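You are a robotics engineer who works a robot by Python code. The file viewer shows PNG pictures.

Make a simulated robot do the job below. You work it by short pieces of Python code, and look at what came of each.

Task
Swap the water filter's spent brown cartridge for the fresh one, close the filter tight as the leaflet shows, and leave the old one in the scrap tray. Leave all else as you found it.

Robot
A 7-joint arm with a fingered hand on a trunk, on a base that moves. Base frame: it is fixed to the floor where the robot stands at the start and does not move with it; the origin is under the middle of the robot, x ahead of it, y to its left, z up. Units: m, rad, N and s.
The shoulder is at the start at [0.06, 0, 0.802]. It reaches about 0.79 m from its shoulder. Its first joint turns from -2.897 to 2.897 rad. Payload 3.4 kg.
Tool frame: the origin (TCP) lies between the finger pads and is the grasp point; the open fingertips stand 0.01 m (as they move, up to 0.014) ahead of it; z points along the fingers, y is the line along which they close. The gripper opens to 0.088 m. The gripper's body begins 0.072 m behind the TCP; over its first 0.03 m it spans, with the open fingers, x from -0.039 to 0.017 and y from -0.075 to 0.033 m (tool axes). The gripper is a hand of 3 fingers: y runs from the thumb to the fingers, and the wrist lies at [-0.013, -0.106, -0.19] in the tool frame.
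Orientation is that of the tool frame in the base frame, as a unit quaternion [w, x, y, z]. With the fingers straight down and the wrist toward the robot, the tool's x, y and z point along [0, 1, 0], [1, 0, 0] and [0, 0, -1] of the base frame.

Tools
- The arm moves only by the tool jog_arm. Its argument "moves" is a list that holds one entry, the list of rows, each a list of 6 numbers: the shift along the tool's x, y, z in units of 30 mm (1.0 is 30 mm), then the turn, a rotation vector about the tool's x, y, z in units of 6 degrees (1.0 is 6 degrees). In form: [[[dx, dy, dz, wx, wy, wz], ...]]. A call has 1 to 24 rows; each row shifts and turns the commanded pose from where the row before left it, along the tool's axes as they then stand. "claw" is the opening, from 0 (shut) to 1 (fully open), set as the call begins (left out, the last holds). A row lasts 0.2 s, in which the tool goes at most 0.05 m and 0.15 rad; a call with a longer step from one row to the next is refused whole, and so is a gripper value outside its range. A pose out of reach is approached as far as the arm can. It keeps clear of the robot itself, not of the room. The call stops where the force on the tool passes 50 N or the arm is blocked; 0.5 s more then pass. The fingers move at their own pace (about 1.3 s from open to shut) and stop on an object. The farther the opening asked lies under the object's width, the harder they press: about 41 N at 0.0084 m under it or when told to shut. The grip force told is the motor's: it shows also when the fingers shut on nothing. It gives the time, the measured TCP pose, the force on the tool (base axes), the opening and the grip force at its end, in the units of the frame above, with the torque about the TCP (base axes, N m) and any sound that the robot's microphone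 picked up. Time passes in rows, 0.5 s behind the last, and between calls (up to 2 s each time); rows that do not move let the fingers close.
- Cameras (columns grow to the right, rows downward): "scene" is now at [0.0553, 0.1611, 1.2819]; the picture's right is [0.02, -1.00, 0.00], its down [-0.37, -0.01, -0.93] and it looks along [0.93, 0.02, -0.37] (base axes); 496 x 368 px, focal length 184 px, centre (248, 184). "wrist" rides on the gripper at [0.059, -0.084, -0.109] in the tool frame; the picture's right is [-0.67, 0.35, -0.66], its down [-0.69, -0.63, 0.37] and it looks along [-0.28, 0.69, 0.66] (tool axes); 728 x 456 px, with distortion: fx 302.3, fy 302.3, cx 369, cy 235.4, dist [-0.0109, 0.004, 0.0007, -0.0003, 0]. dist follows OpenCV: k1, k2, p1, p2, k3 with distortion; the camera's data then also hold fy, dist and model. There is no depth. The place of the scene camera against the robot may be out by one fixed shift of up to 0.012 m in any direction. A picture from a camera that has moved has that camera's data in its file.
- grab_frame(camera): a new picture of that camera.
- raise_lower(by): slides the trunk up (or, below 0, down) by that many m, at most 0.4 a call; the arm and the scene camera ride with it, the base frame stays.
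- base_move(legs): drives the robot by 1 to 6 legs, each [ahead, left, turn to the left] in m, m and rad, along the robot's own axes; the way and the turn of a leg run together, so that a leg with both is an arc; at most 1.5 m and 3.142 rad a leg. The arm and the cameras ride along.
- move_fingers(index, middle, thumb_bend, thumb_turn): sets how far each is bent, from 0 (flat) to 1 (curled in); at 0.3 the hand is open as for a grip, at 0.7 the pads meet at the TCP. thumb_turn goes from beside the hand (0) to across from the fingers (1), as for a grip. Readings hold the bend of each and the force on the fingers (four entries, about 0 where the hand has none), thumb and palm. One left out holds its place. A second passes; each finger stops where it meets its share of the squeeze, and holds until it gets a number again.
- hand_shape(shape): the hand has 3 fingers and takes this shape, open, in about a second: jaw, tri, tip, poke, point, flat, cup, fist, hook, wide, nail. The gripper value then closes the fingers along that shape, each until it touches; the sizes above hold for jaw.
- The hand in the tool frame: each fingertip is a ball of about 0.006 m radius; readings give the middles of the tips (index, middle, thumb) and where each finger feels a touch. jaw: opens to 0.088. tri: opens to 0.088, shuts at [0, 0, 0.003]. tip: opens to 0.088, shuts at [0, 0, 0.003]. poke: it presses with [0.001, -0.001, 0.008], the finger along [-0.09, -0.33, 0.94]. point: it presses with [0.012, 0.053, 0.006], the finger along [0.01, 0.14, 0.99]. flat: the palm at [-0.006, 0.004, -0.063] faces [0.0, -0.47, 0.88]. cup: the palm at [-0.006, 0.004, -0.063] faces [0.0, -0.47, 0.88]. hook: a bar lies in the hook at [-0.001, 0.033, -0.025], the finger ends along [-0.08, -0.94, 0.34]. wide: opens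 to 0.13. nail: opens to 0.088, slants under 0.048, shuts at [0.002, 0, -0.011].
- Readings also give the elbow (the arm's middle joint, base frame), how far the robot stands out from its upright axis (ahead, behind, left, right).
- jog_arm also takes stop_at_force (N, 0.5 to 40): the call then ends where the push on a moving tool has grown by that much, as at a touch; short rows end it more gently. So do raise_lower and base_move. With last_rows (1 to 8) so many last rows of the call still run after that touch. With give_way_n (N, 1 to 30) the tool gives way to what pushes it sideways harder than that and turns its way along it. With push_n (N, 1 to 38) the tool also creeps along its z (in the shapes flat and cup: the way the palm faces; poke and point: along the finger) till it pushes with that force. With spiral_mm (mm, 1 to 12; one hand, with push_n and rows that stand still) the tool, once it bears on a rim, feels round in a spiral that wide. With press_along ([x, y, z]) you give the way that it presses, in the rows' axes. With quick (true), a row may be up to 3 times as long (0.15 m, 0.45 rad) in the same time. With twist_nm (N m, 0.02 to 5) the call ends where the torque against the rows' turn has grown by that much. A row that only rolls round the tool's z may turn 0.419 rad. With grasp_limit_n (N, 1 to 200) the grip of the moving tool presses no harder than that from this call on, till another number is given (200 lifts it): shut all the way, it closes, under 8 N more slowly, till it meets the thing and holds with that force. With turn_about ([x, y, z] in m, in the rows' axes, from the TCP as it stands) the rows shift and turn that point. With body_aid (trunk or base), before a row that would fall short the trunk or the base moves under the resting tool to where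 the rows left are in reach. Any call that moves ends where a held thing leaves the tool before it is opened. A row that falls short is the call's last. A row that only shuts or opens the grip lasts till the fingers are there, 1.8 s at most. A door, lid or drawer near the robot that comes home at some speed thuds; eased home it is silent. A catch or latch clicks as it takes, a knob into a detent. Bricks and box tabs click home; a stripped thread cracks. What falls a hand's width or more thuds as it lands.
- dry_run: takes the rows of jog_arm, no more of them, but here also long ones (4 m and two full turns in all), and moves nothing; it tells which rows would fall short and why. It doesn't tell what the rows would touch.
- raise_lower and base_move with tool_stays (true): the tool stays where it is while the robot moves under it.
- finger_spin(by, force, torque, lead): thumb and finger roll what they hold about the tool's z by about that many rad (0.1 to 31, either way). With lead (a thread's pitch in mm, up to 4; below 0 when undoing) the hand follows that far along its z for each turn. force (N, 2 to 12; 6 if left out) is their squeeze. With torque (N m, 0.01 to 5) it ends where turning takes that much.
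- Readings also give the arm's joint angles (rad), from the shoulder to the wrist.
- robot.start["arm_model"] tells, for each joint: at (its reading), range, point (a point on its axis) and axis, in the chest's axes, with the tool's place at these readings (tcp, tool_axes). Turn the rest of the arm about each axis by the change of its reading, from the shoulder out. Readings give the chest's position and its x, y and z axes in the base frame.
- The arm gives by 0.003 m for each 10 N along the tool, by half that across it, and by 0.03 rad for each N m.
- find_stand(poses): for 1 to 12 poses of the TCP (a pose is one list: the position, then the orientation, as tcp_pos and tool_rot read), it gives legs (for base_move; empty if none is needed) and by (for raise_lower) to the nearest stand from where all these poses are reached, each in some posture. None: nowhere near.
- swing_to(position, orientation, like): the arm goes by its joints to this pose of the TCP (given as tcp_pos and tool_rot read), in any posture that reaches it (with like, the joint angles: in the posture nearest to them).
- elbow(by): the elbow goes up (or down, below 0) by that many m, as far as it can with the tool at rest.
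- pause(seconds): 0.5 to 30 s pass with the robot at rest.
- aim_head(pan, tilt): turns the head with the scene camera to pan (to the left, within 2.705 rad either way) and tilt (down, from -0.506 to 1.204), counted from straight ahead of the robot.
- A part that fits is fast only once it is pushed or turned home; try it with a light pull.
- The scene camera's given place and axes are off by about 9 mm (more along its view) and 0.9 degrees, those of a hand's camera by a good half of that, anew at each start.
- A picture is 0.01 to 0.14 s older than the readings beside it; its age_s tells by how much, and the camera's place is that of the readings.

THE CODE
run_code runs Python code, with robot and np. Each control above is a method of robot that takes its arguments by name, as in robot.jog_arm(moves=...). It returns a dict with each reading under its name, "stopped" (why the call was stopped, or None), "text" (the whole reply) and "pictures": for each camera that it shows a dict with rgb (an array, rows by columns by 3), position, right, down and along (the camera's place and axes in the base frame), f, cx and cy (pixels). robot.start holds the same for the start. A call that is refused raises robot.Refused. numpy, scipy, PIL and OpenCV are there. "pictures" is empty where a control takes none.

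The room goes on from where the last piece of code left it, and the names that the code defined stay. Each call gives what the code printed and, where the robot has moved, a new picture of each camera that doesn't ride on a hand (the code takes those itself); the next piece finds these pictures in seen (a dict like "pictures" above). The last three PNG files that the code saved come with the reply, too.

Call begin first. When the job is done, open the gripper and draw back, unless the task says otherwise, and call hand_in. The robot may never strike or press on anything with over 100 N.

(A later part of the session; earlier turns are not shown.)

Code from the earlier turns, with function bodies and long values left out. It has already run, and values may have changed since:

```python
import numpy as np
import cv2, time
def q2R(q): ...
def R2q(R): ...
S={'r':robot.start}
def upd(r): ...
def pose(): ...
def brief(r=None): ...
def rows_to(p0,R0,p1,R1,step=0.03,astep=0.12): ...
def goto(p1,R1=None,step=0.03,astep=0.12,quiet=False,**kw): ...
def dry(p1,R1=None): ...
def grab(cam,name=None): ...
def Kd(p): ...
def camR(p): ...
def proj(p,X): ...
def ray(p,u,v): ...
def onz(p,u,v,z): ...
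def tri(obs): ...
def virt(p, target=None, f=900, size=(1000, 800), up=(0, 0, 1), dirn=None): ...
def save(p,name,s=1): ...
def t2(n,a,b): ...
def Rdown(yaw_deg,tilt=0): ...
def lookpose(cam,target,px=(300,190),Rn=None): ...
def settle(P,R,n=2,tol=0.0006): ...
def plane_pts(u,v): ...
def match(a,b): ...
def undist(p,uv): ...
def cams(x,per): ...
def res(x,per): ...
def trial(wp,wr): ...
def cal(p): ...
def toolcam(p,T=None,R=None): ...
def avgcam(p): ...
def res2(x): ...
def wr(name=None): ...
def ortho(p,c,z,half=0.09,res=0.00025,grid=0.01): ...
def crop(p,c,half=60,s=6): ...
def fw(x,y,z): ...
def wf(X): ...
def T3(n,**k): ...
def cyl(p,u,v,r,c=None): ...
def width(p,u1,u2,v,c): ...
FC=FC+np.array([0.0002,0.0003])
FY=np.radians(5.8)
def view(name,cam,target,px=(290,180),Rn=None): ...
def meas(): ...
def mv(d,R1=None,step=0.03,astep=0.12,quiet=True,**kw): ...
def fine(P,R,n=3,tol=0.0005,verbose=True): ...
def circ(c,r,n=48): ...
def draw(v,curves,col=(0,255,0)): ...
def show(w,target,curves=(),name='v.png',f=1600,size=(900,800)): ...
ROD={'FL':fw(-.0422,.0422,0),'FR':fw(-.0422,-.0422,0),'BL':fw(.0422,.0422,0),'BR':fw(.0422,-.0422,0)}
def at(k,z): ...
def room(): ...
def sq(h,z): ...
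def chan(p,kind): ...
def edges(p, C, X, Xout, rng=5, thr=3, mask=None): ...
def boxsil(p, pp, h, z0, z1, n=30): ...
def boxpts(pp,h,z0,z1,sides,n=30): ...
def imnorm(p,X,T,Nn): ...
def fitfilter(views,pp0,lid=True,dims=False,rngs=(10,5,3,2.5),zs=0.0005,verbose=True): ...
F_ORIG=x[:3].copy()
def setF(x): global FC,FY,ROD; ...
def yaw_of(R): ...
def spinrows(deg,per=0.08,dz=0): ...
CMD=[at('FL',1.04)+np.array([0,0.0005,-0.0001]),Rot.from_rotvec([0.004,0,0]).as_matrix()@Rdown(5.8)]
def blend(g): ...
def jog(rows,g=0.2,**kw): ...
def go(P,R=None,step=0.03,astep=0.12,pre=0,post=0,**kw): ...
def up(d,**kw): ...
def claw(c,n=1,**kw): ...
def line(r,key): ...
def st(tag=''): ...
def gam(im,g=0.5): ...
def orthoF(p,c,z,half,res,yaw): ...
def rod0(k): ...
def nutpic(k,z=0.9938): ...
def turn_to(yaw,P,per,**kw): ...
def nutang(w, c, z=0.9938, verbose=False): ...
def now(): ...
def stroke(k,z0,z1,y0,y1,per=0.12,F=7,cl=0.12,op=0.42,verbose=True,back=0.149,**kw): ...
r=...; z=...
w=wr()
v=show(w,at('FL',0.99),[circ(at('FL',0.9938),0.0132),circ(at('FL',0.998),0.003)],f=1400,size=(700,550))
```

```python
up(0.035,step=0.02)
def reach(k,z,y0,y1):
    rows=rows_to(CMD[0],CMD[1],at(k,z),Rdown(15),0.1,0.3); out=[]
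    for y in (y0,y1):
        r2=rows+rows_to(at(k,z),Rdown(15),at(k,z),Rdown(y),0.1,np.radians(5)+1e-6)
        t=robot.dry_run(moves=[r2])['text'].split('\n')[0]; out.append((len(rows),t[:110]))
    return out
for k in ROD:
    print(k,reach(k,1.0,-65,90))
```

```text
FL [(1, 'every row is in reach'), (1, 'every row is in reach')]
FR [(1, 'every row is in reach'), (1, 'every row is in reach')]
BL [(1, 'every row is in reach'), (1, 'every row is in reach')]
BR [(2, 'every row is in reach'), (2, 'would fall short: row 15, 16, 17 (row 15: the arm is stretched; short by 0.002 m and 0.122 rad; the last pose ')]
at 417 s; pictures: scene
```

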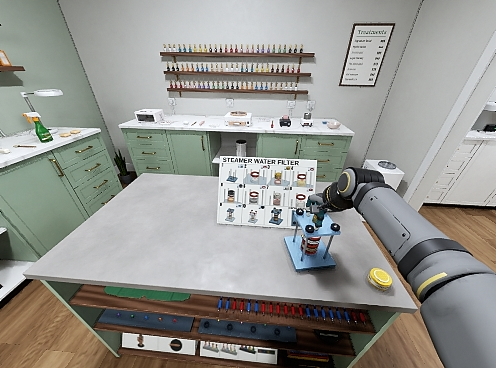

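```python
FH=[]
def refit(w=None,lid=True,gain=0.5,rngs=(5,3,2.5),verbose=True):
    w=wr() if w is None else w
    x=fitfilter([w],[*FC,FY],lid=lid,rngs=rngs,verbose=verbose)
    old=np.r_[FC,FY]
    if np.linalg.norm(x[:2]-FC)>0.0025 or abs(x[2]-FY)>0.015: print('  filter moved?',((x[:2]-FC)*1000).round(1),np.degrees(x[2]-FY).round(1)); gain=1
    setF(old+gain*(x[:3]-old)); return w,x
def rodin(k,x):
    a,b={'FL':(-1,1),'FR':(-1,-1),'BL':(1,1),'BR':(1,-1)}[k]; c,s=np.cos(x[2]),np.sin(x[2])
    return np.r_[x[:2]+0.0422*np.array([c*a-s*b,s*a+c*b]),0]
def approach(k,z,near_yaw,lead=-5):
    claw(0.45,1)
    go(at(k,max(CMD[0][2],1.025)),Rdown(near_yaw),step=0.025); go(at(k,z+0.022))
    w,x=refit(); a=nutang(w,rodin(k,x),0.9938+x[3]); print('  nut',a)
    flat=np.degrees(FY)+a[0]+18+lead; flat=near_yaw+((flat-near_yaw+18)%36-18)
    go(at(k,z+0.012),Rdown(flat),step=0.01); go(at(k,z),step=0.005); st('at')
    return a[0]
def crack(k,steps=(14,8,6,4,4,4,4,4,4),sgn=1):
    r=claw(0.12,3,grasp_limit_n=200); st('shut'); tips=r['fingertips']; print('    ',tips); span0=tips[0][1]-tips[2][1]
    peak=0
    for d in steps:
        r=jog(spinrows(sgn*d,0.07),g=0); st(d); tips=r['fingertips']; span=tips[0][1]-tips[2][1]; print('      span %.1f thumb x %.1f'%(span*1000,tips[2][0]*1000))
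        m=-sgn*r['moment'][2]; peak=max(peak,m)
        if r['stopped'] or np.linalg.norm(r['ft_force'])>12 or (peak>0.28 and m<0.5*peak) or span<span0-0.0045: break
    claw(0.45,1)
setF([0.6655,0.2986,np.radians(18.43)])
a0=approach('BR',0.9918,0)
crack('BR')
up(0.02,step=0.01); w,x=refit(); print(nutang(w,rodin('BR',x),0.9938+x[3]),now())
```

```text
filter [0.666  0.2987] yaw 18.39 dz -0.9 n 43 inl 38
  nut (np.float64(6.4), 46, 0.07, array([-1.5, -0.2]))
at t 422.1  p [0.718, 0.273, 0.9907] yaw 1.6 F [-0.3, -0.1, -0.2] M [-0.01, 0.0, 0.0] gap 0.0395 ff [0.1, 0.1, 0.0]
shut t 423.9  p [0.7176, 0.2719, 0.9912] yaw 1.8 F  [-1.38, -0.14, -0.07] M [0.02, -0.01, 0.06] gap 0.017 ff [31.2, 0.0, 34.4]
     [[0.0, 0.0152, 0.0027], [-0.0066, -0.0034, -0.0481], [-0.0011, -0.0174, 0.0029]]
14 t 425.4  p [0.7194, 0.2701, 0.9907] yaw 15.5 F [-1.2, -2.5, -0.2] M [0.0, -0.02, -0.05] gap 0.0175 ff [29.7, 0.0, 30.5]
      span 32.1 thumb x 3.6
8 t 426.3  p [0.7197, 0.2696, 0.9906] yaw 23.3 F [-1.0, -5.2, 0.3] M [-0.05, -0.01, -0.28] gap 0.018 ff [32.4, 0.1, 33.4]
      span 31.6 thumb x 5.4
6 t 427.4  p [0.7195, 0.2701, 0.9908] yaw 29.2 F [-0.2, -4.2, 0.8] M [-0.01, -0.05, -0.35] gap 0.018 ff [34.9, 0.1, 35.1]
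      span 31.6 thumb x 5.4
4 t 428.2  p [0.7181, 0.2722, 0.9909] yaw 33.3 F [-5.4, 0.7, -0.2] M [0.02, -0.05, -0.07] gap 0.018 ff [31.9, 0.1, 35.0]
      span 32.0 thumb x -0.7
filter [0.6649 0.297 ] yaw 18.96 dz -0.1 n 8 inl 6
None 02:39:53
at 433 s; pictures: scene
```

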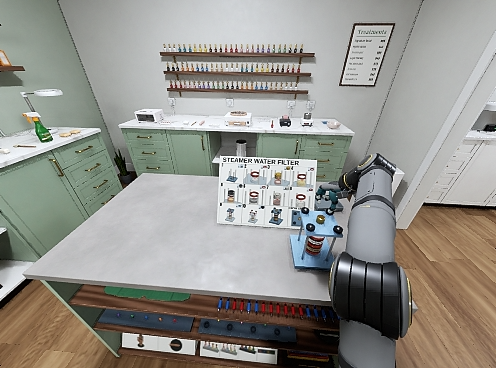

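```python
setF([0.6657,0.2986,np.radians(18.42)])
_ff=fitfilter
def fitfilter(views,pp0,lid=True,dims=False,rngs=(10,5,3,2.5),zs=0.0005,verbose=True):
    import io,contextlib
    b=io.StringIO()
    with contextlib.redirect_stdout(b): x=_ff(views,pp0,lid,dims,rngs,zs,True)
    S['inl']=int(b.getvalue().split()[-1])
    if verbose: print(b.getvalue().strip())
    return x
def refit(w=None,lid=True,gain=0.4,rngs=(5,3,2.5),verbose=True):
    w=wr() if w is None else w
    x=fitfilter([w],[*FC,FY],lid=lid,rngs=rngs,verbose=verbose)
    old=np.r_[FC,FY]
    if S['inl']<(60 if lid else 30): return w,(x if S['inl']>30 else np.r_[old,0])
    if np.linalg.norm(x[:2]-FC)>0.0025 or abs(x[2]-FY)>0.015: print('  filter moved?',((x[:2]-FC)*1000).round(1),np.degrees(x[2]-FY).round(1)); gain=1
    setF(old+gain*(x[:3]-old)); return w,x
save(w,'w.png',0.7)
up(0.015); go(fw(0.0,-0.085,1.045),Rdown(18))
w,x=refit(); print([(k,nutang(w,rodin(k,x),0.9938+x[3])) for k in ['BR','FR','BL']])
v=show(w,fw(0,0,0.97),[circ(at(k,0.9938),0.0132) for k in ROD],f=700,size=(700,550))
```

```text
filter [0.6669 0.2985] yaw 18.91 dz 0.0 n 15 inl 8
[('BR', None), ('FR', (np.float64(19.7), 13, 0.62, array([0.2, 0.1]))), ('BL', None)]
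at 434 s; pictures: scene, w.png, v.png
```

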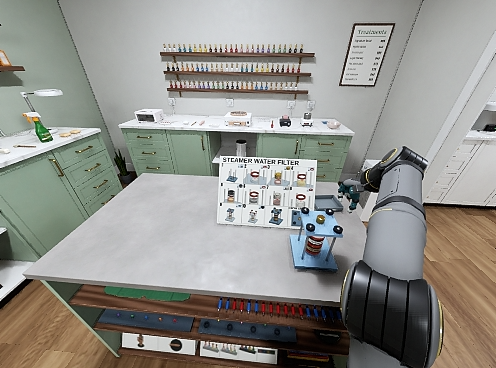

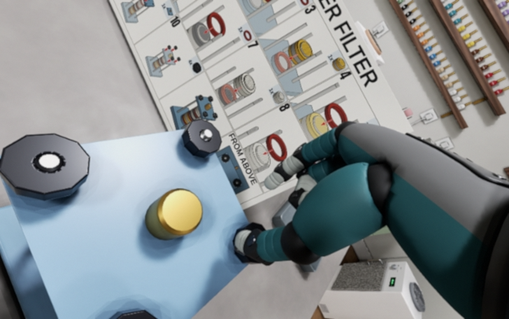

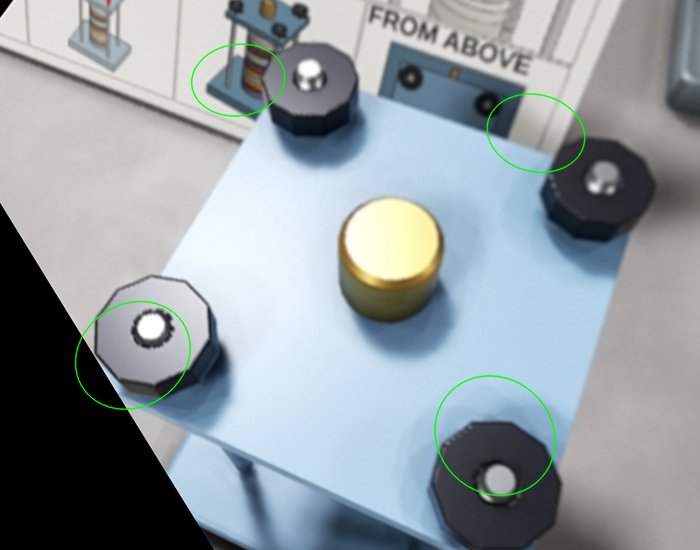

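```python
g=[onz(v,*uv,0.998) for uv in [(150,326),(499,479),(310,69),(603,173)]]; print(np.round(g,4))
c=np.mean(g,0); d=g[2]-g[0]+g[3]-g[1]; oldBR=ROD['BR'].copy()
x=fitfilter([w],[c[0],c[1],np.arctan2(d[1],d[0])],rngs=(6,4,3,2.5)); setF(x); print('BR moved',((ROD['BR']-oldBR)*1000).round(1))
print([(k,nutang(w,rodin(k,x),0.9938+x[3])) for k in ['BR','FR','BL']])
LOG=[]
def upd(r):
    if 'tcp_pos' in r: S['r']=r; LOG.append(r['text'])
    return r
def stj(tag=''):
    st(tag); r=S['r']; print('      J',r['joint angles'],'chest',r['chest position'],room())
go(at(oldBR,1.035),Rdown(1.6)); stj()
jog(spinrows(32,0.07),g=0); stj()
claw(0.2,1); stj(); claw(0.45,1); stj()
up(0.02,step=0.01); stj()
```

```text
[[0.619  0.3241 0.998 ]
 [0.6295 0.2404 0.998 ]
 [0.7029 0.3341 0.998 ]
 [0.7125 0.251  0.998 ]]
filter [0.6659 0.2871] yaw 7.07 dz 0.2 n 63 inl 55
BR moved [ -6.1 -21.5   0. ]
[('BR', (np.float64(33.5), 45, 0.06, array([-0.6,  0.4]))), ('FR', (np.float64(5.9), 78, 0.09, array([0.1, 0.1]))), ('BL', (np.float64(6.2), 38, 0.05, array([-1. , -0.5])))]
 t 435.6  p [0.7161, 0.2727, 1.0338] yaw 1.6 F [0.3, 0.0, 0.6] M [0.01, 0.01, -0.02] gap 0.0402 ff [0.0, 0.0, 0.0]
      J [-0.483, 0.394, -0.916, 1.218, 0.506, 1.052, -0.323] chest [0.1379, 0.2715, 0.9283]  [1.222, -1.047]
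 t 437.7  p [0.7188, 0.2722, 1.0348] yaw 33.7 F [0.0, 0.1, 0.0] M [-0.01, -0.01, -0.02] gap 0.0402 ff [0.0, 0.1, 0.0]
      J [-0.113, 0.503, -0.665, 1.0, 0.817, 1.33, -0.939] chest [0.138, 0.2714, 0.9283]  [1.92, -0.349]
 t 439.2  p [0.7188, 0.2721, 1.035] yaw 33.7 F  [0.08, -0.02, -0.1] M [0.03, 0.0, 0.0] gap 0.0182 ff [0.0, 0.0, 0.1]
      J [-0.113, 0.503, -0.665, 1.0, 0.819, 1.332, -0.939] chest [0.138, 0.2714, 0.9283]  [1.92, -0.349]
 t 440.1  p [0.7188, 0.2721, 1.035] yaw 33.7 F  [-0.08, 0.22, 0.12] M [0.0, 0.0, 0.04] gap 0.0398 ff [0.0, 0.0, 0.0]
      J [-0.113, 0.503, -0.665, 1.0, 0.819, 1.33, -0.939] chest [0.138, 0.2714, 0.9283]  [1.92, -0.349]
 t 440.9  p [0.7187, 0.2708, 1.0547] yaw 33.7 F [-0.1, -0.7, 0.1] M [0.04, -0.01, 0.03] gap 0.0398 ff [0.0, 0.1, 0.0]
      J [-0.073, 0.534, -0.658, 0.88, 0.829, 1.401, -0.894] chest [0.138, 0.2714, 0.9283]  [1.745, -0.349]
at 441 s; pictures: scene
```

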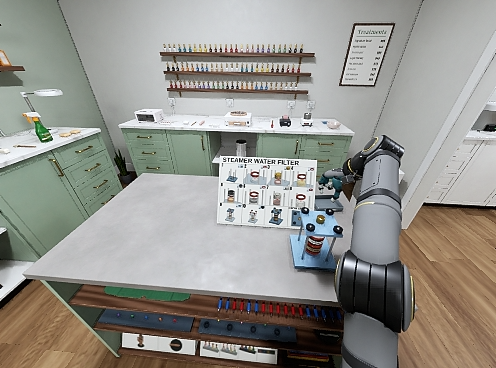

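```python
def crack(k,steps=(14,8,5,4,3,3,3,3,3,3),sgn=1):
    r=claw(0.14,3,grasp_limit_n=200); st('shut'); tips=r['fingertips']; print('    ',tips); span0=tips[0][1]-tips[2][1]
    peak=0; tx=0
    for d in steps:
        r=jog(spinrows(sgn*d,0.07),g=0); st(d); tips=r['fingertips']; span=tips[0][1]-tips[2][1]; print('      span %.1f thumb x %.1f'%(span*1000,tips[2][0]*1000))
        m=-sgn*r['moment'][2]; peak=max(peak,m); tx=max(tx,sgn*tips[2][0])
        if r['stopped'] or np.linalg.norm(r['ft_force'])>12 or (peak>0.25 and m<0.55*peak) or span<span0-0.004 or sgn*tips[2][0]<tx-0.003: break
def ease():
    for F,c in [(12,0.16),(4,0.24),(4,0.33),(4,0.45)]:
        r=claw(c,1,grasp_limit_n=F); st('ease'); print('      ',r['fingertips'][0],r['fingertips'][2])
a0=approach('FR',0.9918,0)
crack('FR'); ease()
w,x=refit(rngs=(8,5,3,2.5)); print(nutang(w,rodin('FR',x),0.9938+x[3]),now())
v=show(w,at('FR',0.99),[circ(at('FR',0.9938),0.0132)],f=900,size=(600,450))
```

```text
filter [0.6662 0.2861] yaw 7.32 dz 0.1 n 105 inl 94
  nut (np.float64(4.8), 64, 0.06, array([-0.,  0.]))
at t 445.9  p [0.6287, 0.2389, 0.9925] yaw -11.0 F [-0.5, -0.2, -1.1] M [0.01, 0.03, 0.0] gap 0.0398 ff [0.0, 0.0, 0.0]
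shut t 447.7  p [0.6289, 0.2396, 0.9911] yaw -10.9 F  [-1.73, 0.52, 0.04] M [0.01, -0.02, 0.05] gap 0.0196 ff [30.7, 0.0, 34.3]
     [[0.0001, 0.017, 0.0038], [-0.0074, -0.0013, -0.0492], [-0.0011, -0.0151, 0.0015]]
14 t 449.1  p [0.6286, 0.2369, 0.9911] yaw 2.4 F [-3.3, -4.3, 0.8] M [-0.01, 0.0, -0.12] gap 0.0192 ff [28.2, 0.0, 31.6]
      span 32.5 thumb x 3.2
8 t 450.0  p [0.6283, 0.2373, 0.9918] yaw 10.4 F [-4.0, -5.5, 1.1] M [-0.03, 0.03, -0.23] gap 0.0196 ff [28.8, 0.1, 32.6]
      span 32.0 thumb x 6.3
5 t 450.9  p [0.6285, 0.2372, 0.9918] yaw 15.3 F [-4.4, -5.3, -0.4] M [-0.05, -0.02, -0.38] gap 0.0196 ff [32.0, 0.1, 36.1]
      span 32.0 thumb x 6.3
4 t 451.6  p [0.6287, 0.2375, 0.9918] yaw 19.0 F [-4.7, -4.6, 0.4] M [-0.06, 0.0, -0.48] gap 0.0196 ff [33.3, 0.0, 37.6]
      span 32.0 thumb x 6.3
3 t 452.5  p [0.6264, 0.243, 0.9914] yaw 22.7 F [-11.1, 4.4, -5.6] M [0.05, 0.13, -0.02] gap 0.0138 ff [0.0, 0.0, 5.5]
      span -7.9 thumb x -5.2
ease t 453.3  p [0.6303, 0.2398, 0.9916] yaw 22.7 F  [-0.15, -0.08, 0.12] M [-0.01, 0.03, 0.02] gap 0.0136 ff [0.0, 0.0, 0.0]
       [0.0001, 0.0118, 0.003] [-0.0004, -0.013, 0.002]
ease t 453.9  p [0.6302, 0.2399, 0.9916] yaw 22.7 F  [-0.27, -0.04, 0.15] M [0.0, -0.03, -0.02] gap 0.0198 ff [0.0, 0.0, 0.0]
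       [0.0002, 0.0164, 0.0042] [0.0006, -0.0167, 0.0028]
ease t 454.6  p [0.6302, 0.2399, 0.9916] yaw 22.7 F  [0.03, 0.14, -0.34] M [0.01, -0.01, -0.03] gap 0.0282 ff [0.0, 0.0, 0.1]
       [0.0002, 0.0199, 0.0047] [-0.0006, -0.0213, 0.0019]
ease t 455.3  p [0.6302, 0.2399, 0.9916] yaw 22.7 F  [-0.04, -0.14, 0.25] M [0.0, -0.02, -0.01] gap 0.039 ff [0.1, 0.0, 0.1]
       [0.0002, 0.0262, 0.0046] [-0.0001, -0.0267, 0.0024]
filter [0.6661 0.2852] yaw 20.77 dz -0.5 n 67 inl 58
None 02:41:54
at 455 s; pictures: scene, v.png
```

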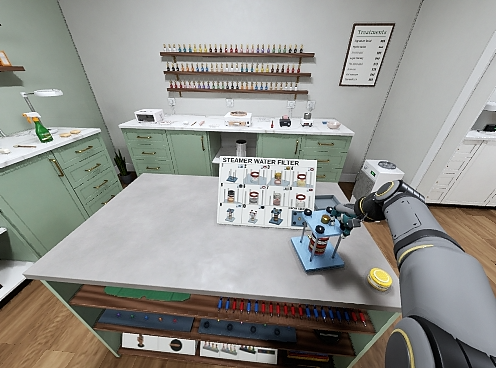

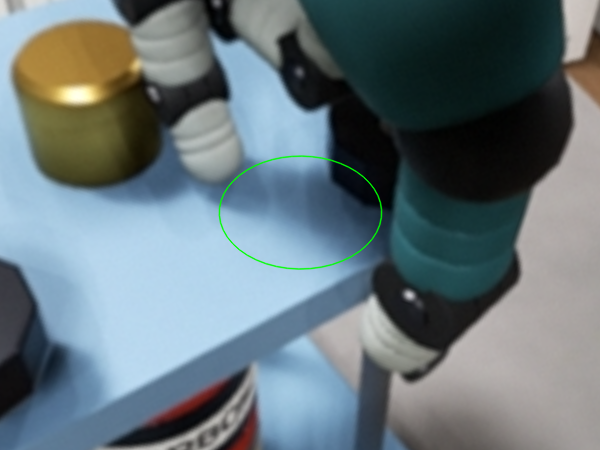

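```python
up(0.045,step=0.012); st()
go(fw(-0.07,0.0,1.06),Rdown(10)); 
w=wr(); 
best=None
for dy in [5,13,20]:
    x=fitfilter([w],[0.666,0.285,np.radians(7+dy)],rngs=(14,8,5,3,2.5))
    if best is None or S['inl']>best[0]: best=(S['inl'],x)
x=best[1]; setF(x); print([(k,nutang(w,rodin(k,x),0.9938+x[3])) for k in ['BR','FR','BL']])
v=show(w,fw(0,0,0.93),[circ(at(k,0.9938),0.0132) for k in ROD],f=700,size=(700,650))
```

```text
t 456.7  p [0.6305, 0.2403, 1.0356] yaw 22.7 F [0.3, -0.6, -0.3] M [-0.02, 0.0, -0.02] gap 0.0393 ff [0.0, 0.0, 0.0]
filter [0.6721 0.2696] yaw 20.9 dz -0.2 n 119 inl 105
filter [0.6662 0.285 ] yaw 21.05 dz -0.0 n 55 inl 52
filter [0.6721 0.2696] yaw 20.9 dz -0.2 n 119 inl 105
[('BR', (np.float64(2.9), 15, 0.09, array([-1.4,  2.6]))), ('FR', (np.float64(7.2), 21, 0.03, array([-0.5,  0.8]))), ('BL', (np.float64(6.1), 52, 0.06, array([-1.2,  0.1])))]
at 458 s; pictures: scene, v.png
```

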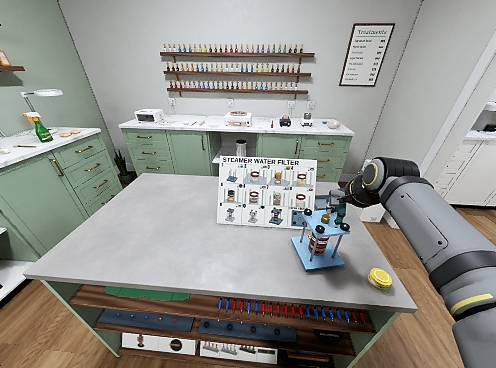

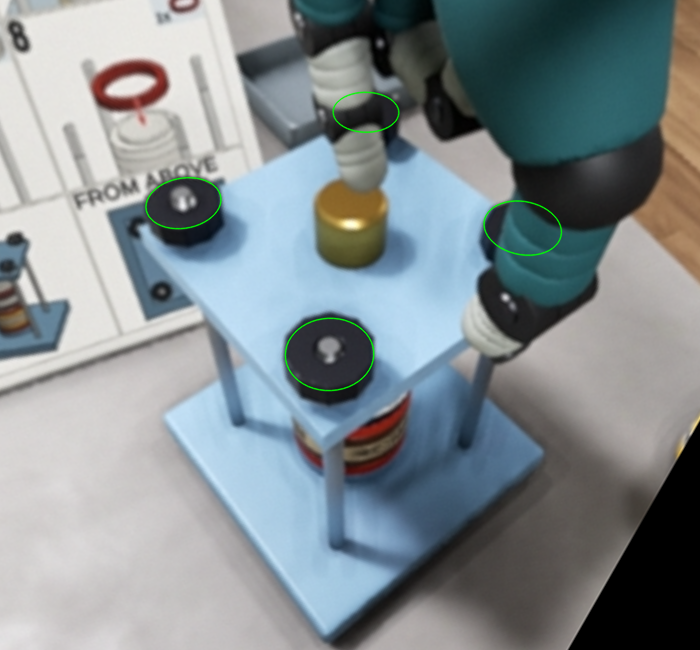

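```python
a0=approach('BL',0.9918,5)
for c in [0.25,0.21,0.17]:
    r=claw(c,3,grasp_limit_n=200); st(c); print('    ',r['fingertips'],r['finger_force'])
    if r['finger forces'][0]>22: break
```

```text
filter [0.6718 0.2696] yaw 20.82 dz -1.5 n 75 inl 65
  nut (np.float64(5.3), 58, 0.05, array([-0. , -0.6]))
at t 462.4  p [0.6945, 0.3254, 0.9934] yaw 3.2 F [-0.4, -0.7, 0.5] M [0.02, -0.01, -0.01] gap 0.0393 ff [0.0, 0.0, 0.0]
0.25 t 464.2  p [0.6961, 0.3243, 0.9924] yaw 3.2 F  [0.54, 0.15, 0.1] M [0.0, -0.01, 0.03] gap 0.0249 ff [8.5, 0.1, 7.8]
     [[0.0003, 0.0165, 0.003], [-0.0069, -0.0025, -0.0473], [0.0003, -0.019, 0.0021]] 13.8
0.21 t 465.5  p [0.6961, 0.3248, 0.9925] yaw 3.2 F  [0.93, 0.01, 0.07] M [0.0, -0.03, 0.1] gap 0.0208 ff [14.5, 0.0, 13.7]
     [[0.0003, 0.0165, 0.003], [-0.007, -0.0021, -0.0499], [0.0004, -0.018, 0.002]] 14.6
0.17 t 466.7  p [0.6959, 0.3244, 0.9926] yaw 3.2 F  [0.2, 1.28, 0.07] M [0.0, -0.03, 0.06] gap 0.0191 ff [22.4, 0.1, 22.1]
     [[0.0011, 0.0163, 0.0026], [-0.007, -0.0021, -0.0499], [0.0004, -0.018, 0.002]] 22.3
at 467 s; pictures: scene
```

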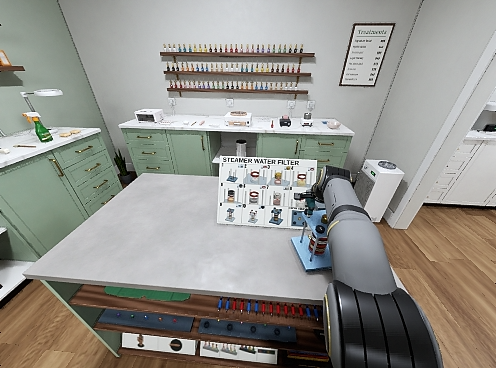

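```python
def twist(d,comp=0.0,per=0.07,**kw):
    rows=[list(x) for x in spinrows(d,per)]
    for x in rows: x[0]=comp/len(rows)/0.03
    return jog(rows,g=0,**kw)
def crack(k,c=0.15,steps=((12,-0.001),(8,-0.001),(5,0),(4,0),(3,0),(2,0),(2,0),(2,0),(2,0),(2,0),(2,0))):
    r=claw(c,3,grasp_limit_n=200); st('shut'); tips=r['fingertips']; print('    ',tips); span0=tips[0][1]-tips[2][1]
    peak=0; tx=0
    for d,cp in steps:
        r=twist(d,cp); st(d); tips=r['fingertips']; span=tips[0][1]-tips[2][1]; print('      span %.1f thumb x %.1f'%(span*1000,tips[2][0]*1000))
        m=-r['moment'][2]; peak=max(peak,m); tx=max(tx,tips[2][0])
        if r['stopped'] or np.linalg.norm(r['ft_force'])>12 or (peak>0.25 and m<0.55*peak) or span<span0-0.004 or tips[2][0]<tx-0.003: break
def ease():
    for F,c in [(4,0.27),(4,0.45)]:
        r=claw(c,1,grasp_limit_n=F); st('ease'); print('      ',r['fingertips'][0],r['fingertips'][2])
claw(0.3,1)
crack('BL'); ease()
w,x=refit(rngs=(8,5,3,2.5)); print(nutang(w,rodin('BL',x),0.9938+x[3]),now())
v=show(w,at('BL',0.99),[circ(at('BL',0.9938),0.0132)],f=900,size=(600,450))
```

```text
shut t 468.9  p [0.6941, 0.3246, 0.9911] yaw 3.2 F  [-1.38, 0.25, 0.18] M [0.03, 0.02, 0.0] gap 0.0189 ff [32.2, 0.1, 35.3]
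     [[-0.0001, 0.0157, 0.0027], [-0.0077, -0.0032, -0.0457], [-0.0016, -0.0159, 0.0019]]
12 t 470.1  p [0.6961, 0.3239, 0.9916] yaw 15.0 F [-1.5, -1.7, -0.2] M [-0.01, 0.01, -0.08] gap 0.0186 ff [23.7, 0.1, 25.7]
      span 32.8 thumb x 2.9
8 t 471.1  p [0.6962, 0.323, 0.9919] yaw 22.7 F [-2.0, -1.0, -0.1] M [-0.01, 0.0, -0.17] gap 0.0185 ff [25.3, 0.0, 27.4]
      span 32.1 thumb x 5.5
5 t 472.2  p [0.696, 0.3231, 0.9916] yaw 27.3 F [-0.2, -0.8, 1.1] M [-0.03, -0.01, -0.34] gap 0.0185 ff [28.2, 0.0, 28.2]
      span 32.3 thumb x 5.5
  !! off cmd by [-3.2  5.1 -0. ]
4 t 473.0  p [0.6933, 0.3275, 0.9921] yaw 31.7 F [-6.4, 7.2, -0.3] M [0.0, -0.04, -0.25] gap 0.0178 ff [22.9, 0.1, 29.0]
      span 31.3 thumb x 0.2
ease t 475.2  p [0.69, 0.3272, 0.9956] yaw 32.1 F  [-11.19, -1.22, 4.25] M [-0.02, -0.09, 0.11] gap 0.0243 ff [0.0, 0.1, 0.1]
       [-0.0006, 0.0188, 0.004] [-0.0001, -0.0194, 0.0016]
ease t 476.4  p [0.6957, 0.3275, 0.9916] yaw 31.7 F  [2.22, 1.54, -0.65] M [-0.02, 0.01, 0.0] gap 0.0425 ff [3.8, 0.0, 0.1]
       [0.0005, 0.0276, 0.002] [-0.0001, -0.0272, 0.002]
filter [0.6791 0.2813] yaw 10.55 dz 1.3 n 20 inl 18
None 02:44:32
at 476 s; pictures: scene, v.png
```

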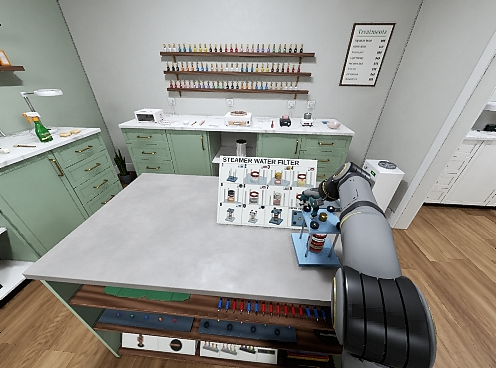

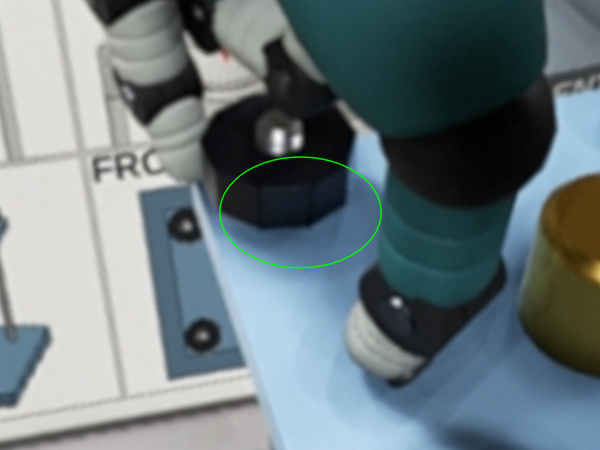

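```python
print(LOG[-2])
claw(0.6,1); st()
CMD[0]=at('BL',0.9918)
up(0.045,step=0.012); st()
def findfilter(lid=True,w=None):
    w=wr() if w is None else w; best=None
    for dx,dy,da in [(0,0,0),(0,0,-10),(0,0,10),(0.012,0,0),(-0.012,0,0),(0,0.012,0),(0,-0.012,0),(0.008,0.008,-10),(-0.008,-0.008,-10),(0.008,-0.008,10),(-0.008,0.008,10)]:
        try: x=fitfilter([w],[FC[0]+dx,FC[1]+dy,FY+np.radians(da)],lid=lid,rngs=(14,8,5,3,2.5),verbose=False)
        except Exception as e: continue
        if best is None or S['inl']>best[0]: best=(S['inl'],x)
    x=best[1]; setF(x); print('filter',x[:2].round(4),np.degrees(x[2]).round(2),'dz',round(x[3]*1000,1),'inl',best[0],'from first place',((x[:2]-F_ORIG[:2])*1000).round(0)); return w,x
go(fw(-0.07,-0.02,1.06),Rdown(10))
w,x=findfilter(); print([(k,nutang(w,rodin(k,x),0.9938+x[3])) for k in ['BR','FR','BL']])
v=show(w,fw(0,0,0.93),[circ(at(k,0.9938),0.0132) for k in ROD],f=700,size=(700,650))
```

```text
time_s: 475.2
tcp_pos: [0.69, 0.3272, 0.9956]
tool_rot: [0.0, 0.484, 0.875, 0.003]
ft_force: [-5.6, 3.5, 0.5]
mean force: [-11.19, -1.22, 4.25]
moment: [-0.02, -0.09, 0.11]
finger_gap: 0.0243
finger_force: 0.0
shape: tip
bend: [0.57, 0.93, 0.59, 1.0]
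finger forces: [0.0, 0.1, 0.0, 0.1, 0.1, 0.0]
fingertips: [[-0.0006, 0.0188, 0.004], [-0.008, -0.0029, -0.0397], [-0.0001, -0.0194, 0.0016]]
joint angles: [-0.375, 0.312, -0.677, 1.384, 0.684, 1.056, -0.881]
elbow: [0.3007, 0.3082, 1.1693]
joints allow a turn about the tool's z of: [2.094, -0.873]
trunk travel left (down, up): [-0.402, 0.188]
robot x, y, heading: [0.1362, 0.271, 0.111]
stands out: [0.595, 0.275, 0.279, 0.278]
chest position: [0.1367, 0.2708, 0.9282]
chest axes: [[0.9939, 0.1105, 0.0025], [-0.1105, 0.9939, -0.0009], [-0.0026, 0.0006, 1.0]]
head pan, tilt: [0.101, 0.55]
 t 478.2  p [0.6951, 0.328, 0.9923] yaw 31.7 F  [1.49, 1.17, 0.11] M [-0.04, 0.04, 0.04] gap 0.0518 ff [0.0, 0.1, 0.0]
 t 479.4  p [0.6953, 0.3247, 1.0366] yaw 32.3 F [-0.7, 0.7, 0.2] M [0.0, -0.03, 0.06] gap 0.0526 ff [0.0, 0.0, 0.0]
filter [0.6804 0.2786] 11.12 dz 0.2 inl 102 from first place [  2. -18.]
[('BR', (np.float64(31.4), 43, 0.05, array([-1., -0.]))), ('FR', (np.float64(6.5), 74, 0.1, array([0.1, 0. ]))), ('BL', (np.float64(4.9), 43, 0.09, array([-0.7, -0.4])))]
at 481 s; pictures: scene, v.png
```

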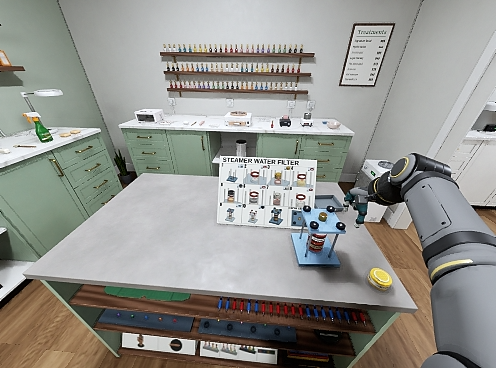

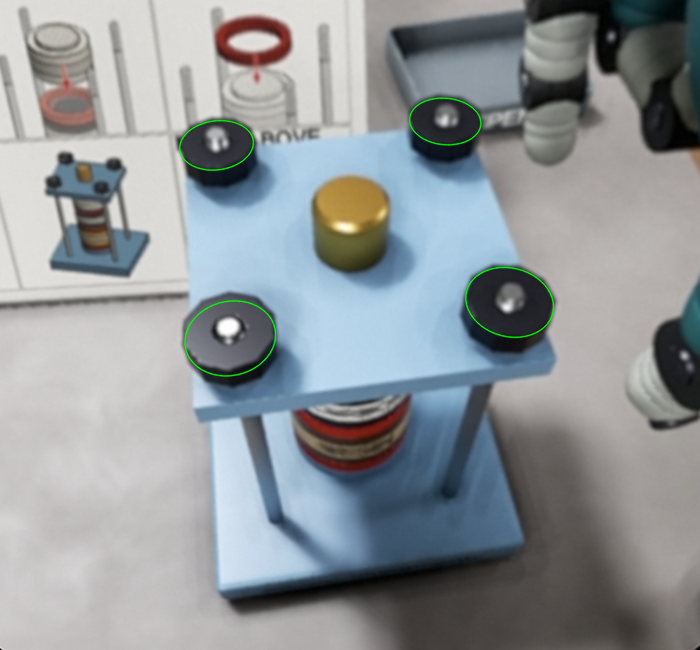

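```python
def probe(k,ny=0):
    a0=approach(k,0.9918,ny,lead=0)
    r=claw(0.1,2,grasp_limit_n=10); st('shut'); t=r['fingertips']; print('   span',round((t[0][1]-t[2][1])*1000,1),t[0],t[2])
    r=twist(14,-0.0005); st('tw'); t=r['fingertips']; print('   span',round((t[0][1]-t[2][1])*1000,1),t[0],t[2])
    r=twist(-10,0.0005)
    claw(0.45,1); st('open')
    w,x=refit(); print('  after',nutang(w,rodin(k,x),0.9938+x[3]))
    up(0.03,step=0.012)
probe('FR'); probe('BL')
```

```text
filter [0.6806 0.2768] yaw 11.3 dz -0.4 n 104 inl 90
  nut (np.float64(5.1), 60, 0.06, array([-0.1,  0.2]))
at t 486.1  p [0.6479, 0.2264, 0.9912] yaw -1.8 F [-1.0, -0.3, -0.5] M [0.02, -0.02, 0.01] gap 0.0398 ff [0.0, 0.0, 0.0]
shut t 487.4  p [0.6482, 0.2264, 0.9908] yaw -1.8 F  [0.85, 0.04, 0.4] M [-0.02, -0.01, -0.02] gap 0.0218 ff [9.5, 0.0, 8.3]
   span 33.5 [0.0001, 0.0157, 0.003] [-0.0002, -0.0178, 0.0018]
tw t 488.7  p [0.6477, 0.227, 0.9898] yaw 12.3 F [1.7, -1.6, 0.9] M [-0.03, 0.01, -0.1] gap 0.0209 ff [9.8, 0.0, 8.4]
   span 31.3 [0.0009, 0.0153, 0.0029] [0.0016, -0.016, 0.002]
open t 491.5  p [0.6476, 0.2272, 0.9925] yaw 2.6 F  [0.37, -0.2, -0.53] M [0.01, -0.05, -0.01] gap 0.0399 ff [0.0, 0.1, 0.0]
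filter [0.6807 0.2771] yaw 11.14 dz -0.1 n 106 inl 91
  after (np.float64(6.7), 38, 0.06, array([-0.7,  0.8]))
filter [0.6813 0.2766] yaw 10.86 dz -1.3 n 66 inl 59
  nut (np.float64(5.5), 66, 0.12, array([ 0.3, -0.4]))
at t 497.2  p [0.7125, 0.3249, 0.9913] yaw -1.1 F [0.6, 0.2, -0.4] M [0.01, -0.01, -0.02] gap 0.04 ff [0.0, 0.0, 0.0]
shut t 498.5  p [0.7126, 0.3269, 0.991] yaw -1.1 F  [0.96, -0.13, 0.02] M [0.01, -0.02, -0.01] gap 0.017 ff [9.4, 0.1, 7.6]
   span 27.4 [0.0003, 0.0137, 0.0034] [0.0001, -0.0137, 0.0024]
tw t 499.9  p [0.7149, 0.3254, 0.9917] yaw 12.5 F [1.5, -2.9, 1.1] M [-0.03, 0.01, -0.13] gap 0.0167 ff [9.6, 0.1, 8.4]
   span 27.7 [0.0003, 0.0137, 0.0034] [0.003, -0.014, 0.0011]
open t 502.8  p [0.7146, 0.3267, 0.9915] yaw 2.6 F  [0.17, -0.42, -0.32] M [0.0, 0.02, -0.03] gap 0.0392 ff [0.0, 0.1, 0.0]
filter [0.6813 0.2754] yaw 10.9 dz -0.7 n 63 inl 50
  after (np.float64(5.9), 50, 0.1, array([-0.5,  0.8]))
at 504 s; pictures: scene
```

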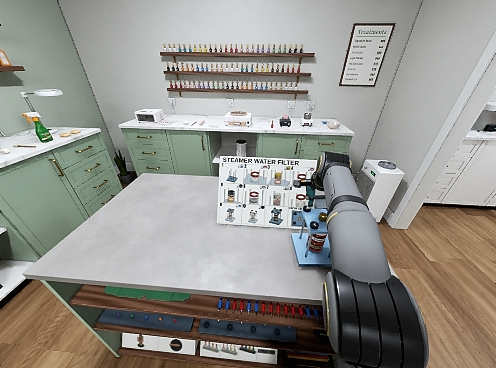

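```python
def medium(k,ny,steps,F=13,c=0.1,z=0.9918,sgn=1,zn=0.9938):
    a0=approach(k,z,ny,lead=-4*sgn)
    r=claw(c,2,grasp_limit_n=F); st('shut'); t=r['fingertips']; print('   span',round((t[0][1]-t[2][1])*1000,1))
    for d in steps:
        r=twist(sgn*d,0); t=r['fingertips']; w=wr(); a=nutang(w,ROD[k],zn)
        print('  tw',d,'F',r['ft_force'],'Mz',r['moment'][2],'span',round((t[0][1]-t[2][1])*1000,1),'thx',t[2][0],'ang',a and a[0],a and a[3],r['stopped'] or '')
        if r['stopped'] or np.linalg.norm(r['ft_force'])>8 or abs(t[2][0])>0.0065: break
    claw(0.45,1); st('open')
    w,x=refit(); print('  after',nutang(w,rodin(k,x),zn+x[3]))
medium('BL',-10,[14,10,10,10,15,15])
```

```text
filter [0.6804 0.2764] yaw 10.76 dz -0.4 n 70 inl 56
  nut (np.float64(7.0), 56, 0.08, array([0. , 0.1]))
at t 507.8  p [0.7136, 0.3289, 0.9897] yaw -3.8 F [-0.3, -0.1, -0.5] M [0.01, 0.01, -0.01] gap 0.0393 ff [0.0, 0.0, 0.1]
shut t 509.0  p [0.7145, 0.3267, 0.9907] yaw -3.8 F  [0.69, -0.14, 0.24] M [-0.01, 0.01, 0.01] gap 0.0223 ff [12.3, 0.0, 11.7]
   span 35.1
  tw 14 F [-0.4, -2.5, -0.9] Mz -0.14 span 33.9 thx 0.0043 ang 5.5 [-1.5 -0.4] 
  tw 10 F [-0.9, 2.5, -0.3] Mz -0.09 span 30.9 thx 0.0029 ang 6.2 [-0.9 -1.2] 
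  tw 10 F [-4.8, 5.8, -0.4] Mz -0.07 span 31.4 thx 0.0038 ang 7.2 [-0.2 -1.2] 
  !! off cmd by [-2.9  4.9  0.4]
  tw 10 F [-8.4, 7.3, 0.1] Mz -0.15 span 28.4 thx 0.004 ang 3.5 [-1.5 -1.8] 
open t 515.9  p [0.7116, 0.3317, 0.9896] yaw 40.4 F  [-2.08, 1.57, -0.19] M [0.01, 0.02, 0.03] gap 0.0404 ff [0.1, 0.1, 0.0]
filter [0.6809 0.2771] yaw 11.17 dz 0.0 n 44 inl 42
  after (np.float64(5.0), 46, 0.09, array([-1.7, -0.5]))
at 516 s; pictures: scene
```

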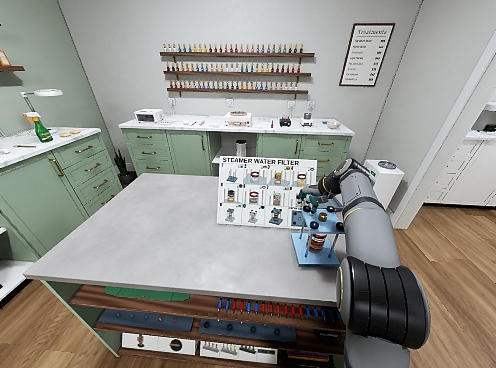

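```python
def softtest(k,z,yaws,F=10):
    claw(0.45,1); go(at(k,1.025),Rdown(yaws[0]),step=0.02); w,x=refit(); a=nutang(w,rodin(k,x),z+0.002); print(k,'vertex world',a and round((a[0]+np.degrees(FY))%36,1)); go(at(k,z),step=0.01)
    for y in yaws:
        turn_to(y,at(k,z),0.14,pre=1,claw=0.42)
        r=claw(0.1,3,grasp_limit_n=F); t=r['fingertips']
        print('  yaw',y,'p',r['tcp_pos'],'span',round((t[0][1]-t[2][1])*1000,1),'gap',r['finger_gap'],'ff',r['finger forces'][0],r['finger forces'][4],'F',line(r,'mean force'),t[0],t[2],line(r,'touch'))
    claw(0.45,1); up(0.03,step=0.012)
CMD[0]=at('BL',0.9918); up(0.03,step=0.012)
softtest('BL',0.992,[-2,4,10,16,-2])
softtest('FL',0.9945,[-2,7,16,25]); print(now())
```

```text
filter [0.6822 0.2762] yaw 10.82 dz -3.0 n 63 inl 56
BL vertex world 16.2
  yaw -2 p [0.7132, 0.328, 0.9911] span 35.2 gap 0.0242 ff 8.2 8.3 F  [0.03, 0.13, 0.15] [-0.0003, 0.0184, 0.0025] [0.0001, -0.0168, 0.0018]  [[-0.0005, 0.0146, 0.0034], -, [-0.0004, -0.0121, 0.0014]]
  yaw 4 p [0.7139, 0.3265, 0.9906] span 33.5 gap 0.0221 ff 8.8 9.3 F  [0.03, -0.2, 0.27] [-0.0004, 0.0169, 0.003] [0.0006, -0.0166, 0.0022]  [[0.0005, 0.0138, 0.0028], -, [0.0004, -0.0128, 0.0027]]
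  yaw 10 p [0.7147, 0.3281, 0.9918] span 34.5 gap 0.0225 ff 10.0 9.7 F  [0.39, 0.2, 0.24] [-0.0004, 0.0166, 0.0031] [-0.0002, -0.0179, 0.0012]  [[0.0, 0.015, 0.003], -, [0.0001, -0.0145, 0.002]]
  yaw 16 p [0.7136, 0.3275, 0.9915] span 34.1 gap 0.022 ff 9.3 9.6 F  [-0.27, 0.58, 0.04] [-0.0003, 0.0163, 0.0028] [0.0013, -0.0178, 0.0016]  [[-0.0007, 0.0128, 0.0029], -, [0.0005, -0.015, 0.0026]]
  yaw -2 p [0.7147, 0.3273, 0.9935] span 34.3 gap 0.0227 ff 9.2 9.0 F  [0.23, 0.31, 0.11] [0.0002, 0.0169, 0.0032] [-0.0005, -0.0174, 0.0019]  [[-0.0002, 0.0138, 0.0028], -, [-0.0003, -0.0125, 0.0017]]
filter [0.6808 0.2767] yaw 11.14 dz 1.1 n 109 inl 88
FL vertex world 7.2
  yaw -2 p [0.6314, 0.3088, 0.9952] span 35.1 gap 0.0226 ff 9.9 8.9 F  [0.76, -0.1, 0.14] [0.0, 0.0176, 0.0027] [0.0004, -0.0175, 0.0013]  [[0.0018, 0.0139, 0.0025], -, [0.0, -0.014, 0.0015]]
  yaw 7 p [0.6312, 0.3097, 0.9936] span 34.9 gap 0.0239 ff 9.4 7.2 F  [1.12, 0.63, 0.12] [-0.0003, 0.0167, 0.0026] [0.0002, -0.0182, 0.0023]  [[-0.0009, 0.0136, 0.0033], -, [0.0009, -0.0135, 0.0026]]
  yaw 16 p [0.6299, 0.3088, 0.9953] span 35.0 gap 0.024 ff 9.8 7.3 F  [1.58, 0.15, 0.34] [0.0, 0.018, 0.0031] [0.0001, -0.017, 0.002]  [[0.0007, 0.0155, 0.003], -, [-0.0004, -0.0128, 0.002]]
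  yaw 25 p [0.631, 0.3109, 0.995] span 35.1 gap 0.0234 ff 9.9 8.8 F  [0.6, 0.37, 0.21] [0.0, 0.0182, 0.0025] [-0.0007, -0.0169, 0.0021]  [[-0.0005, 0.015, 0.0031], -, [0.0004, -0.0132, 0.0021]]
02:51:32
at 558 s; pictures: scene
```

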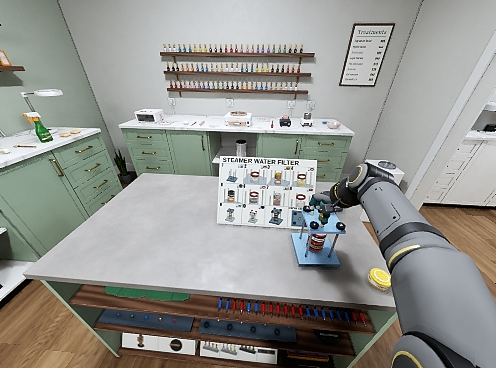

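```python
def crack(k,c=0.0,steps=((13,-0.001),(8,-0.0007),(6,0),(4,0),(3,0),(3,0),(3,0),(3,0)),sgn=1):
    r=claw(c,3,grasp_limit_n=200); st('shut'); tips=r['fingertips']; print('    ',tips); span0=tips[0][1]-tips[2][1]
    peak=0; tx=0
    for d,cp in steps:
        r=twist(sgn*d,sgn*cp); st(d); tips=r['fingertips']; span=tips[0][1]-tips[2][1]; print('      span %.1f thumb x %.1f'%(span*1000,tips[2][0]*1000),line(r,'touch'))
        m=-sgn*r['moment'][2]; peak=max(peak,m); tx=max(tx,sgn*tips[2][0])
        if r['stopped'] or np.linalg.norm(r['ft_force'])>12 or (peak>0.25 and m<0.6*peak) or span<span0-0.004 or sgn*tips[2][0]<tx-0.003: break
a0=approach('BL',0.9922,0,lead=-2)
crack('BL')
r=claw(0.0,1,grasp_limit_n=8); st('soft'); print(r['fingertips'],r['finger_force'])
r=claw(0.45,1); st('open'); print(r['fingertips'])
w,x=refit(rngs=(8,5,3,2.5)); print(nutang(w,rodin('BL',x),0.9938+x[3]),now())
v=show(w,at('BL',0.99),[circ(at('BL',0.9938),0.0132)],f=900,size=(600,450))
```

```text
filter [0.6812 0.2767] yaw 10.91 dz -2.2 n 68 inl 60
  nut (np.float64(8.9), 59, 0.1, array([ 0.3, -0.6]))
at t 562.0  p [0.7136, 0.3264, 0.9934] yaw 0.0 F [-0.3, 0.5, -0.2] M [-0.02, -0.01, 0.03] gap 0.0393 ff [0.1, 0.0, 0.0]
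shut t 563.7  p [0.7125, 0.3261, 0.991] yaw 0.0 F  [-0.18, 0.07, 0.03] M [-0.01, -0.04, 0.03] gap 0.0184 ff [32.7, 0.1, 36.3]
     [[-0.0012, 0.0172, 0.0029], [-0.0075, -0.0029, -0.0463], [0.0007, -0.0161, 0.0015]]
13 t 565.0  p [0.7144, 0.3243, 0.992] yaw 12.8 F [-4.6, -2.8, -0.3] M [-0.05, -0.01, -0.11] gap 0.0186 ff [31.6, 0.0, 36.2]
      span 32.5 thumb x 4.8  [[0.0004, 0.0137, 0.0035], -, [0.0041, -0.0112, 0.0017]]
8 t 566.0  p [0.7136, 0.3236, 0.9907] yaw 20.7 F [-2.9, -3.0, 0.6] M [-0.04, -0.02, -0.28] gap 0.0187 ff [34.8, 0.0, 37.9]
      span 30.8 thumb x 6.6  [[0.0002, 0.0149, 0.0031], -, [0.0059, -0.0128, 0.0016]]
6 t 566.9  p [0.7141, 0.3233, 0.9906] yaw 26.1 F [-4.4, -3.2, -0.6] M [-0.04, -0.06, -0.42] gap 0.0188 ff [37.0, 0.0, 41.6]
      span 30.8 thumb x 6.6  [[-0.0002, 0.015, 0.0033], -, [0.0063, -0.0124, 0.0006]]
4 t 567.6  p [0.7147, 0.3239, 0.993] yaw 29.9 F [-5.1, -3.3, 0.0] M [-0.01, -0.03, -0.49] gap 0.0198 ff [37.9, 0.1, 42.7]
      span 30.8 thumb x 6.6  [[0.0009, 0.0148, 0.0031], -, [0.0058, -0.0127, 0.0016]]
3 t 568.5  p [0.713, 0.3291, 0.9916] yaw 33.8 F [-9.5, 5.2, -0.7] M [0.03, -0.03, -0.35] gap 0.0206 ff [31.7, 0.1, 41.6]
      span 31.3 thumb x 2.5  [[0.0002, 0.0148, 0.003], -, [0.0017, -0.0114, 0.001]]
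  !! off cmd by [-0.6  7.3 -0.2]
soft t 569.5  p [0.7137, 0.3321, 0.9922] yaw 34.3 F  [-6.78, 7.75, 0.41] M [0.03, 0.02, -0.09] gap 0.0185 ff [11.7, 0.1, 12.0]
[[0.0021, 0.013, 0.0032], [-0.007, -0.002, -0.0503], [0.0012, -0.0181, 0.0024]] 9.6
open t 572.4  p [0.7134, 0.3327, 0.992] yaw 34.3 F  [-0.45, 1.12, 0.08] M [-0.02, -0.02, -0.01] gap 0.0396 ff [0.0, 0.1, 0.0]
[[0.0001, 0.0262, 0.0032], [-0.0068, -0.0024, -0.0417], [-0.0002, -0.0271, 0.0031]]
filter [0.6817 0.2766] yaw 10.88 dz 0.1 n 50 inl 47
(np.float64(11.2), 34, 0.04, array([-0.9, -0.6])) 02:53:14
at 572 s; pictures: scene, v.png
```

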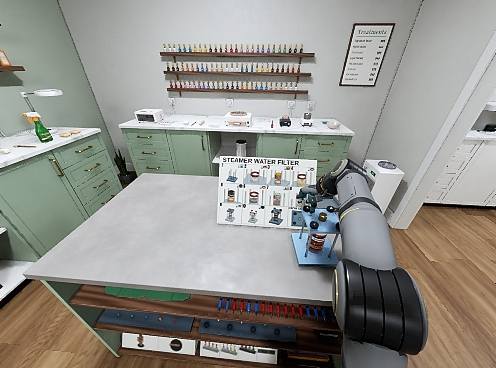

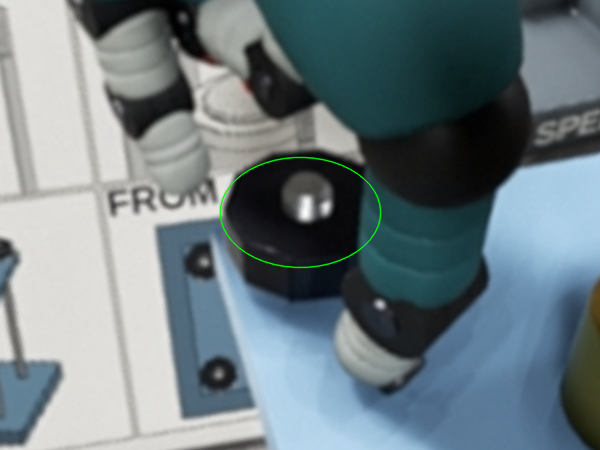

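```python
def release():
    r=claw(0.0,1,grasp_limit_n=8); st('soft')
    r=claw(0.45,1); st('open')
def crack_once(k,lead=-3,ny=0):
    CMD[0]=at(k,CMD[0][2])
    a0=approach(k,0.9922,ny,lead=lead); zc=CMD[0][2]
    crack(k); release(); CMD[0]=at(k,zc)
    up(0.025,step=0.01); go(at(k,1.025),Rdown(5))
    w,x=refit(rngs=(8,5,3,2.5)); a=nutang(w,rodin(k,x),0.9938+x[3]); print('angle',a0,'->',a,now())
    return w
CMD[0]=at('BL',0.992); up(0.025,step=0.01)
w=crack_once('BL')
```

```text
filter [0.681  0.2765] yaw 10.62 dz -2.5 n 67 inl 59
  nut (np.float64(11.2), 60, 0.14, array([ 0.3, -0.7]))
at t 578.2  p [0.7157, 0.3269, 0.9918] yaw 0.8 F [1.6, 0.6, -0.7] M [0.01, -0.01, 0.03] gap 0.0396 ff [0.1, 0.1, 0.0]
shut t 580.1  p [0.7153, 0.3257, 0.9917] yaw 1.0 F  [-1.82, 0.09, 0.01] M [0.01, 0.0, -0.03] gap 0.0174 ff [32.9, 0.0, 39.0]
     [[-0.0007, 0.0152, 0.0024], [-0.0068, -0.0023, -0.0467], [-0.0013, -0.0162, 0.0014]]
13 t 581.5  p [0.7151, 0.3242, 0.9916] yaw 13.8 F [-5.9, -1.6, 0.5] M [0.02, 0.0, -0.08] gap 0.0175 ff [32.7, 0.0, 38.4]
      span 31.6 thumb x 5.6  [[-0.0006, 0.0139, 0.0029], -, [0.0051, -0.0128, 0.0019]]
8 t 582.5  p [0.7146, 0.3235, 0.9917] yaw 21.5 F [-6.2, -2.2, 1.3] M [-0.05, 0.03, -0.17] gap 0.0182 ff [33.9, 0.0, 40.6]
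      span 33.6 thumb x 7.1  [[-0.0006, 0.015, 0.0035], -, [0.0065, -0.0121, 0.0029]]
6 t 583.4  p [0.7141, 0.3231, 0.9916] yaw 27.1 F [-4.6, -2.5, -0.1] M [-0.01, 0.02, -0.38] gap 0.0193 ff [36.1, 0.0, 42.3]
      span 32.1 thumb x 7.5  [[-0.0004, 0.0164, 0.0011], -, [0.006, -0.011, 0.0021]]
4 t 584.2  p [0.7152, 0.322, 0.991] yaw 31.3 F [-5.5, -3.0, 0.0] M [-0.04, 0.01, -0.43] gap 0.019 ff [37.6, 0.1, 43.3]
      span 30.9 thumb x 8.7  [[-0.0002, 0.0155, 0.0015], -, [0.0079, -0.0104, 0.0018]]
3 t 584.9  p [0.7155, 0.3215, 0.991] yaw 34.1 F [-3.9, -3.4, 0.5] M [-0.03, 0.03, -0.42] gap 0.0191 ff [38.7, 0.1, 43.7]
      span 30.8 thumb x 10.4  [[0.0005, 0.0159, 0.0022], -, [0.0081, -0.0106, 0.0023]]
  !! off cmd by [ 0.9 -5.1 -0.8]
3 t 585.6  p [0.7157, 0.3198, 0.9913] yaw 37.3 F [-5.4, -4.5, -0.6] M [-0.02, 0.0, -0.46] gap 0.0186 ff [39.8, 0.1, 44.9]
      span 31.6 thumb x 10.6  [[0.0011, 0.0165, 0.0019], -, [0.0096, -0.0097, 0.0028]]
3 t 586.5  p [0.7158, 0.3196, 0.9912] yaw 40.0 F [-2.8, -4.1, 0.0] M [0.0, -0.05, -0.55] gap 0.0191 ff [41.9, 0.1, 45.3]
      span 30.1 thumb x 11.1  [[0.0006, 0.015, 0.002], -, [0.0107, -0.01, 0.0015]]
3 t 587.4  p [0.716, 0.3196, 0.9913] yaw 43.1 F [-2.6, -4.5, 0.9] M [-0.05, -0.05, -0.52] gap 0.0191 ff [41.2, 0.0, 44.3]
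      span 30.1 thumb x 11.1  [[0.0011, 0.0159, 0.0018], -, [0.0099, -0.0099, 0.0012]]
  !! off cmd by [-0.4  5.2  1.5]
soft t 588.2  p [0.7153, 0.325, 0.9928] yaw 43.7 F  [-1.82, -1.88, -0.12] M [0.0, -0.01, -0.17] gap 0.0186 ff [14.6, 0.0, 14.9]
open t 589.8  p [0.7161, 0.324, 0.993] yaw 44.3 F  [0.51, 0.37, -0.06] M [0.01, -0.03, 0.0] gap 0.0389 ff [0.0, 0.0, 0.0]
filter [0.6818 0.2776] yaw 10.76 dz -1.6 n 63 inl 54
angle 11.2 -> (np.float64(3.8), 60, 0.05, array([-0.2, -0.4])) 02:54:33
at 593 s; pictures: scene
```

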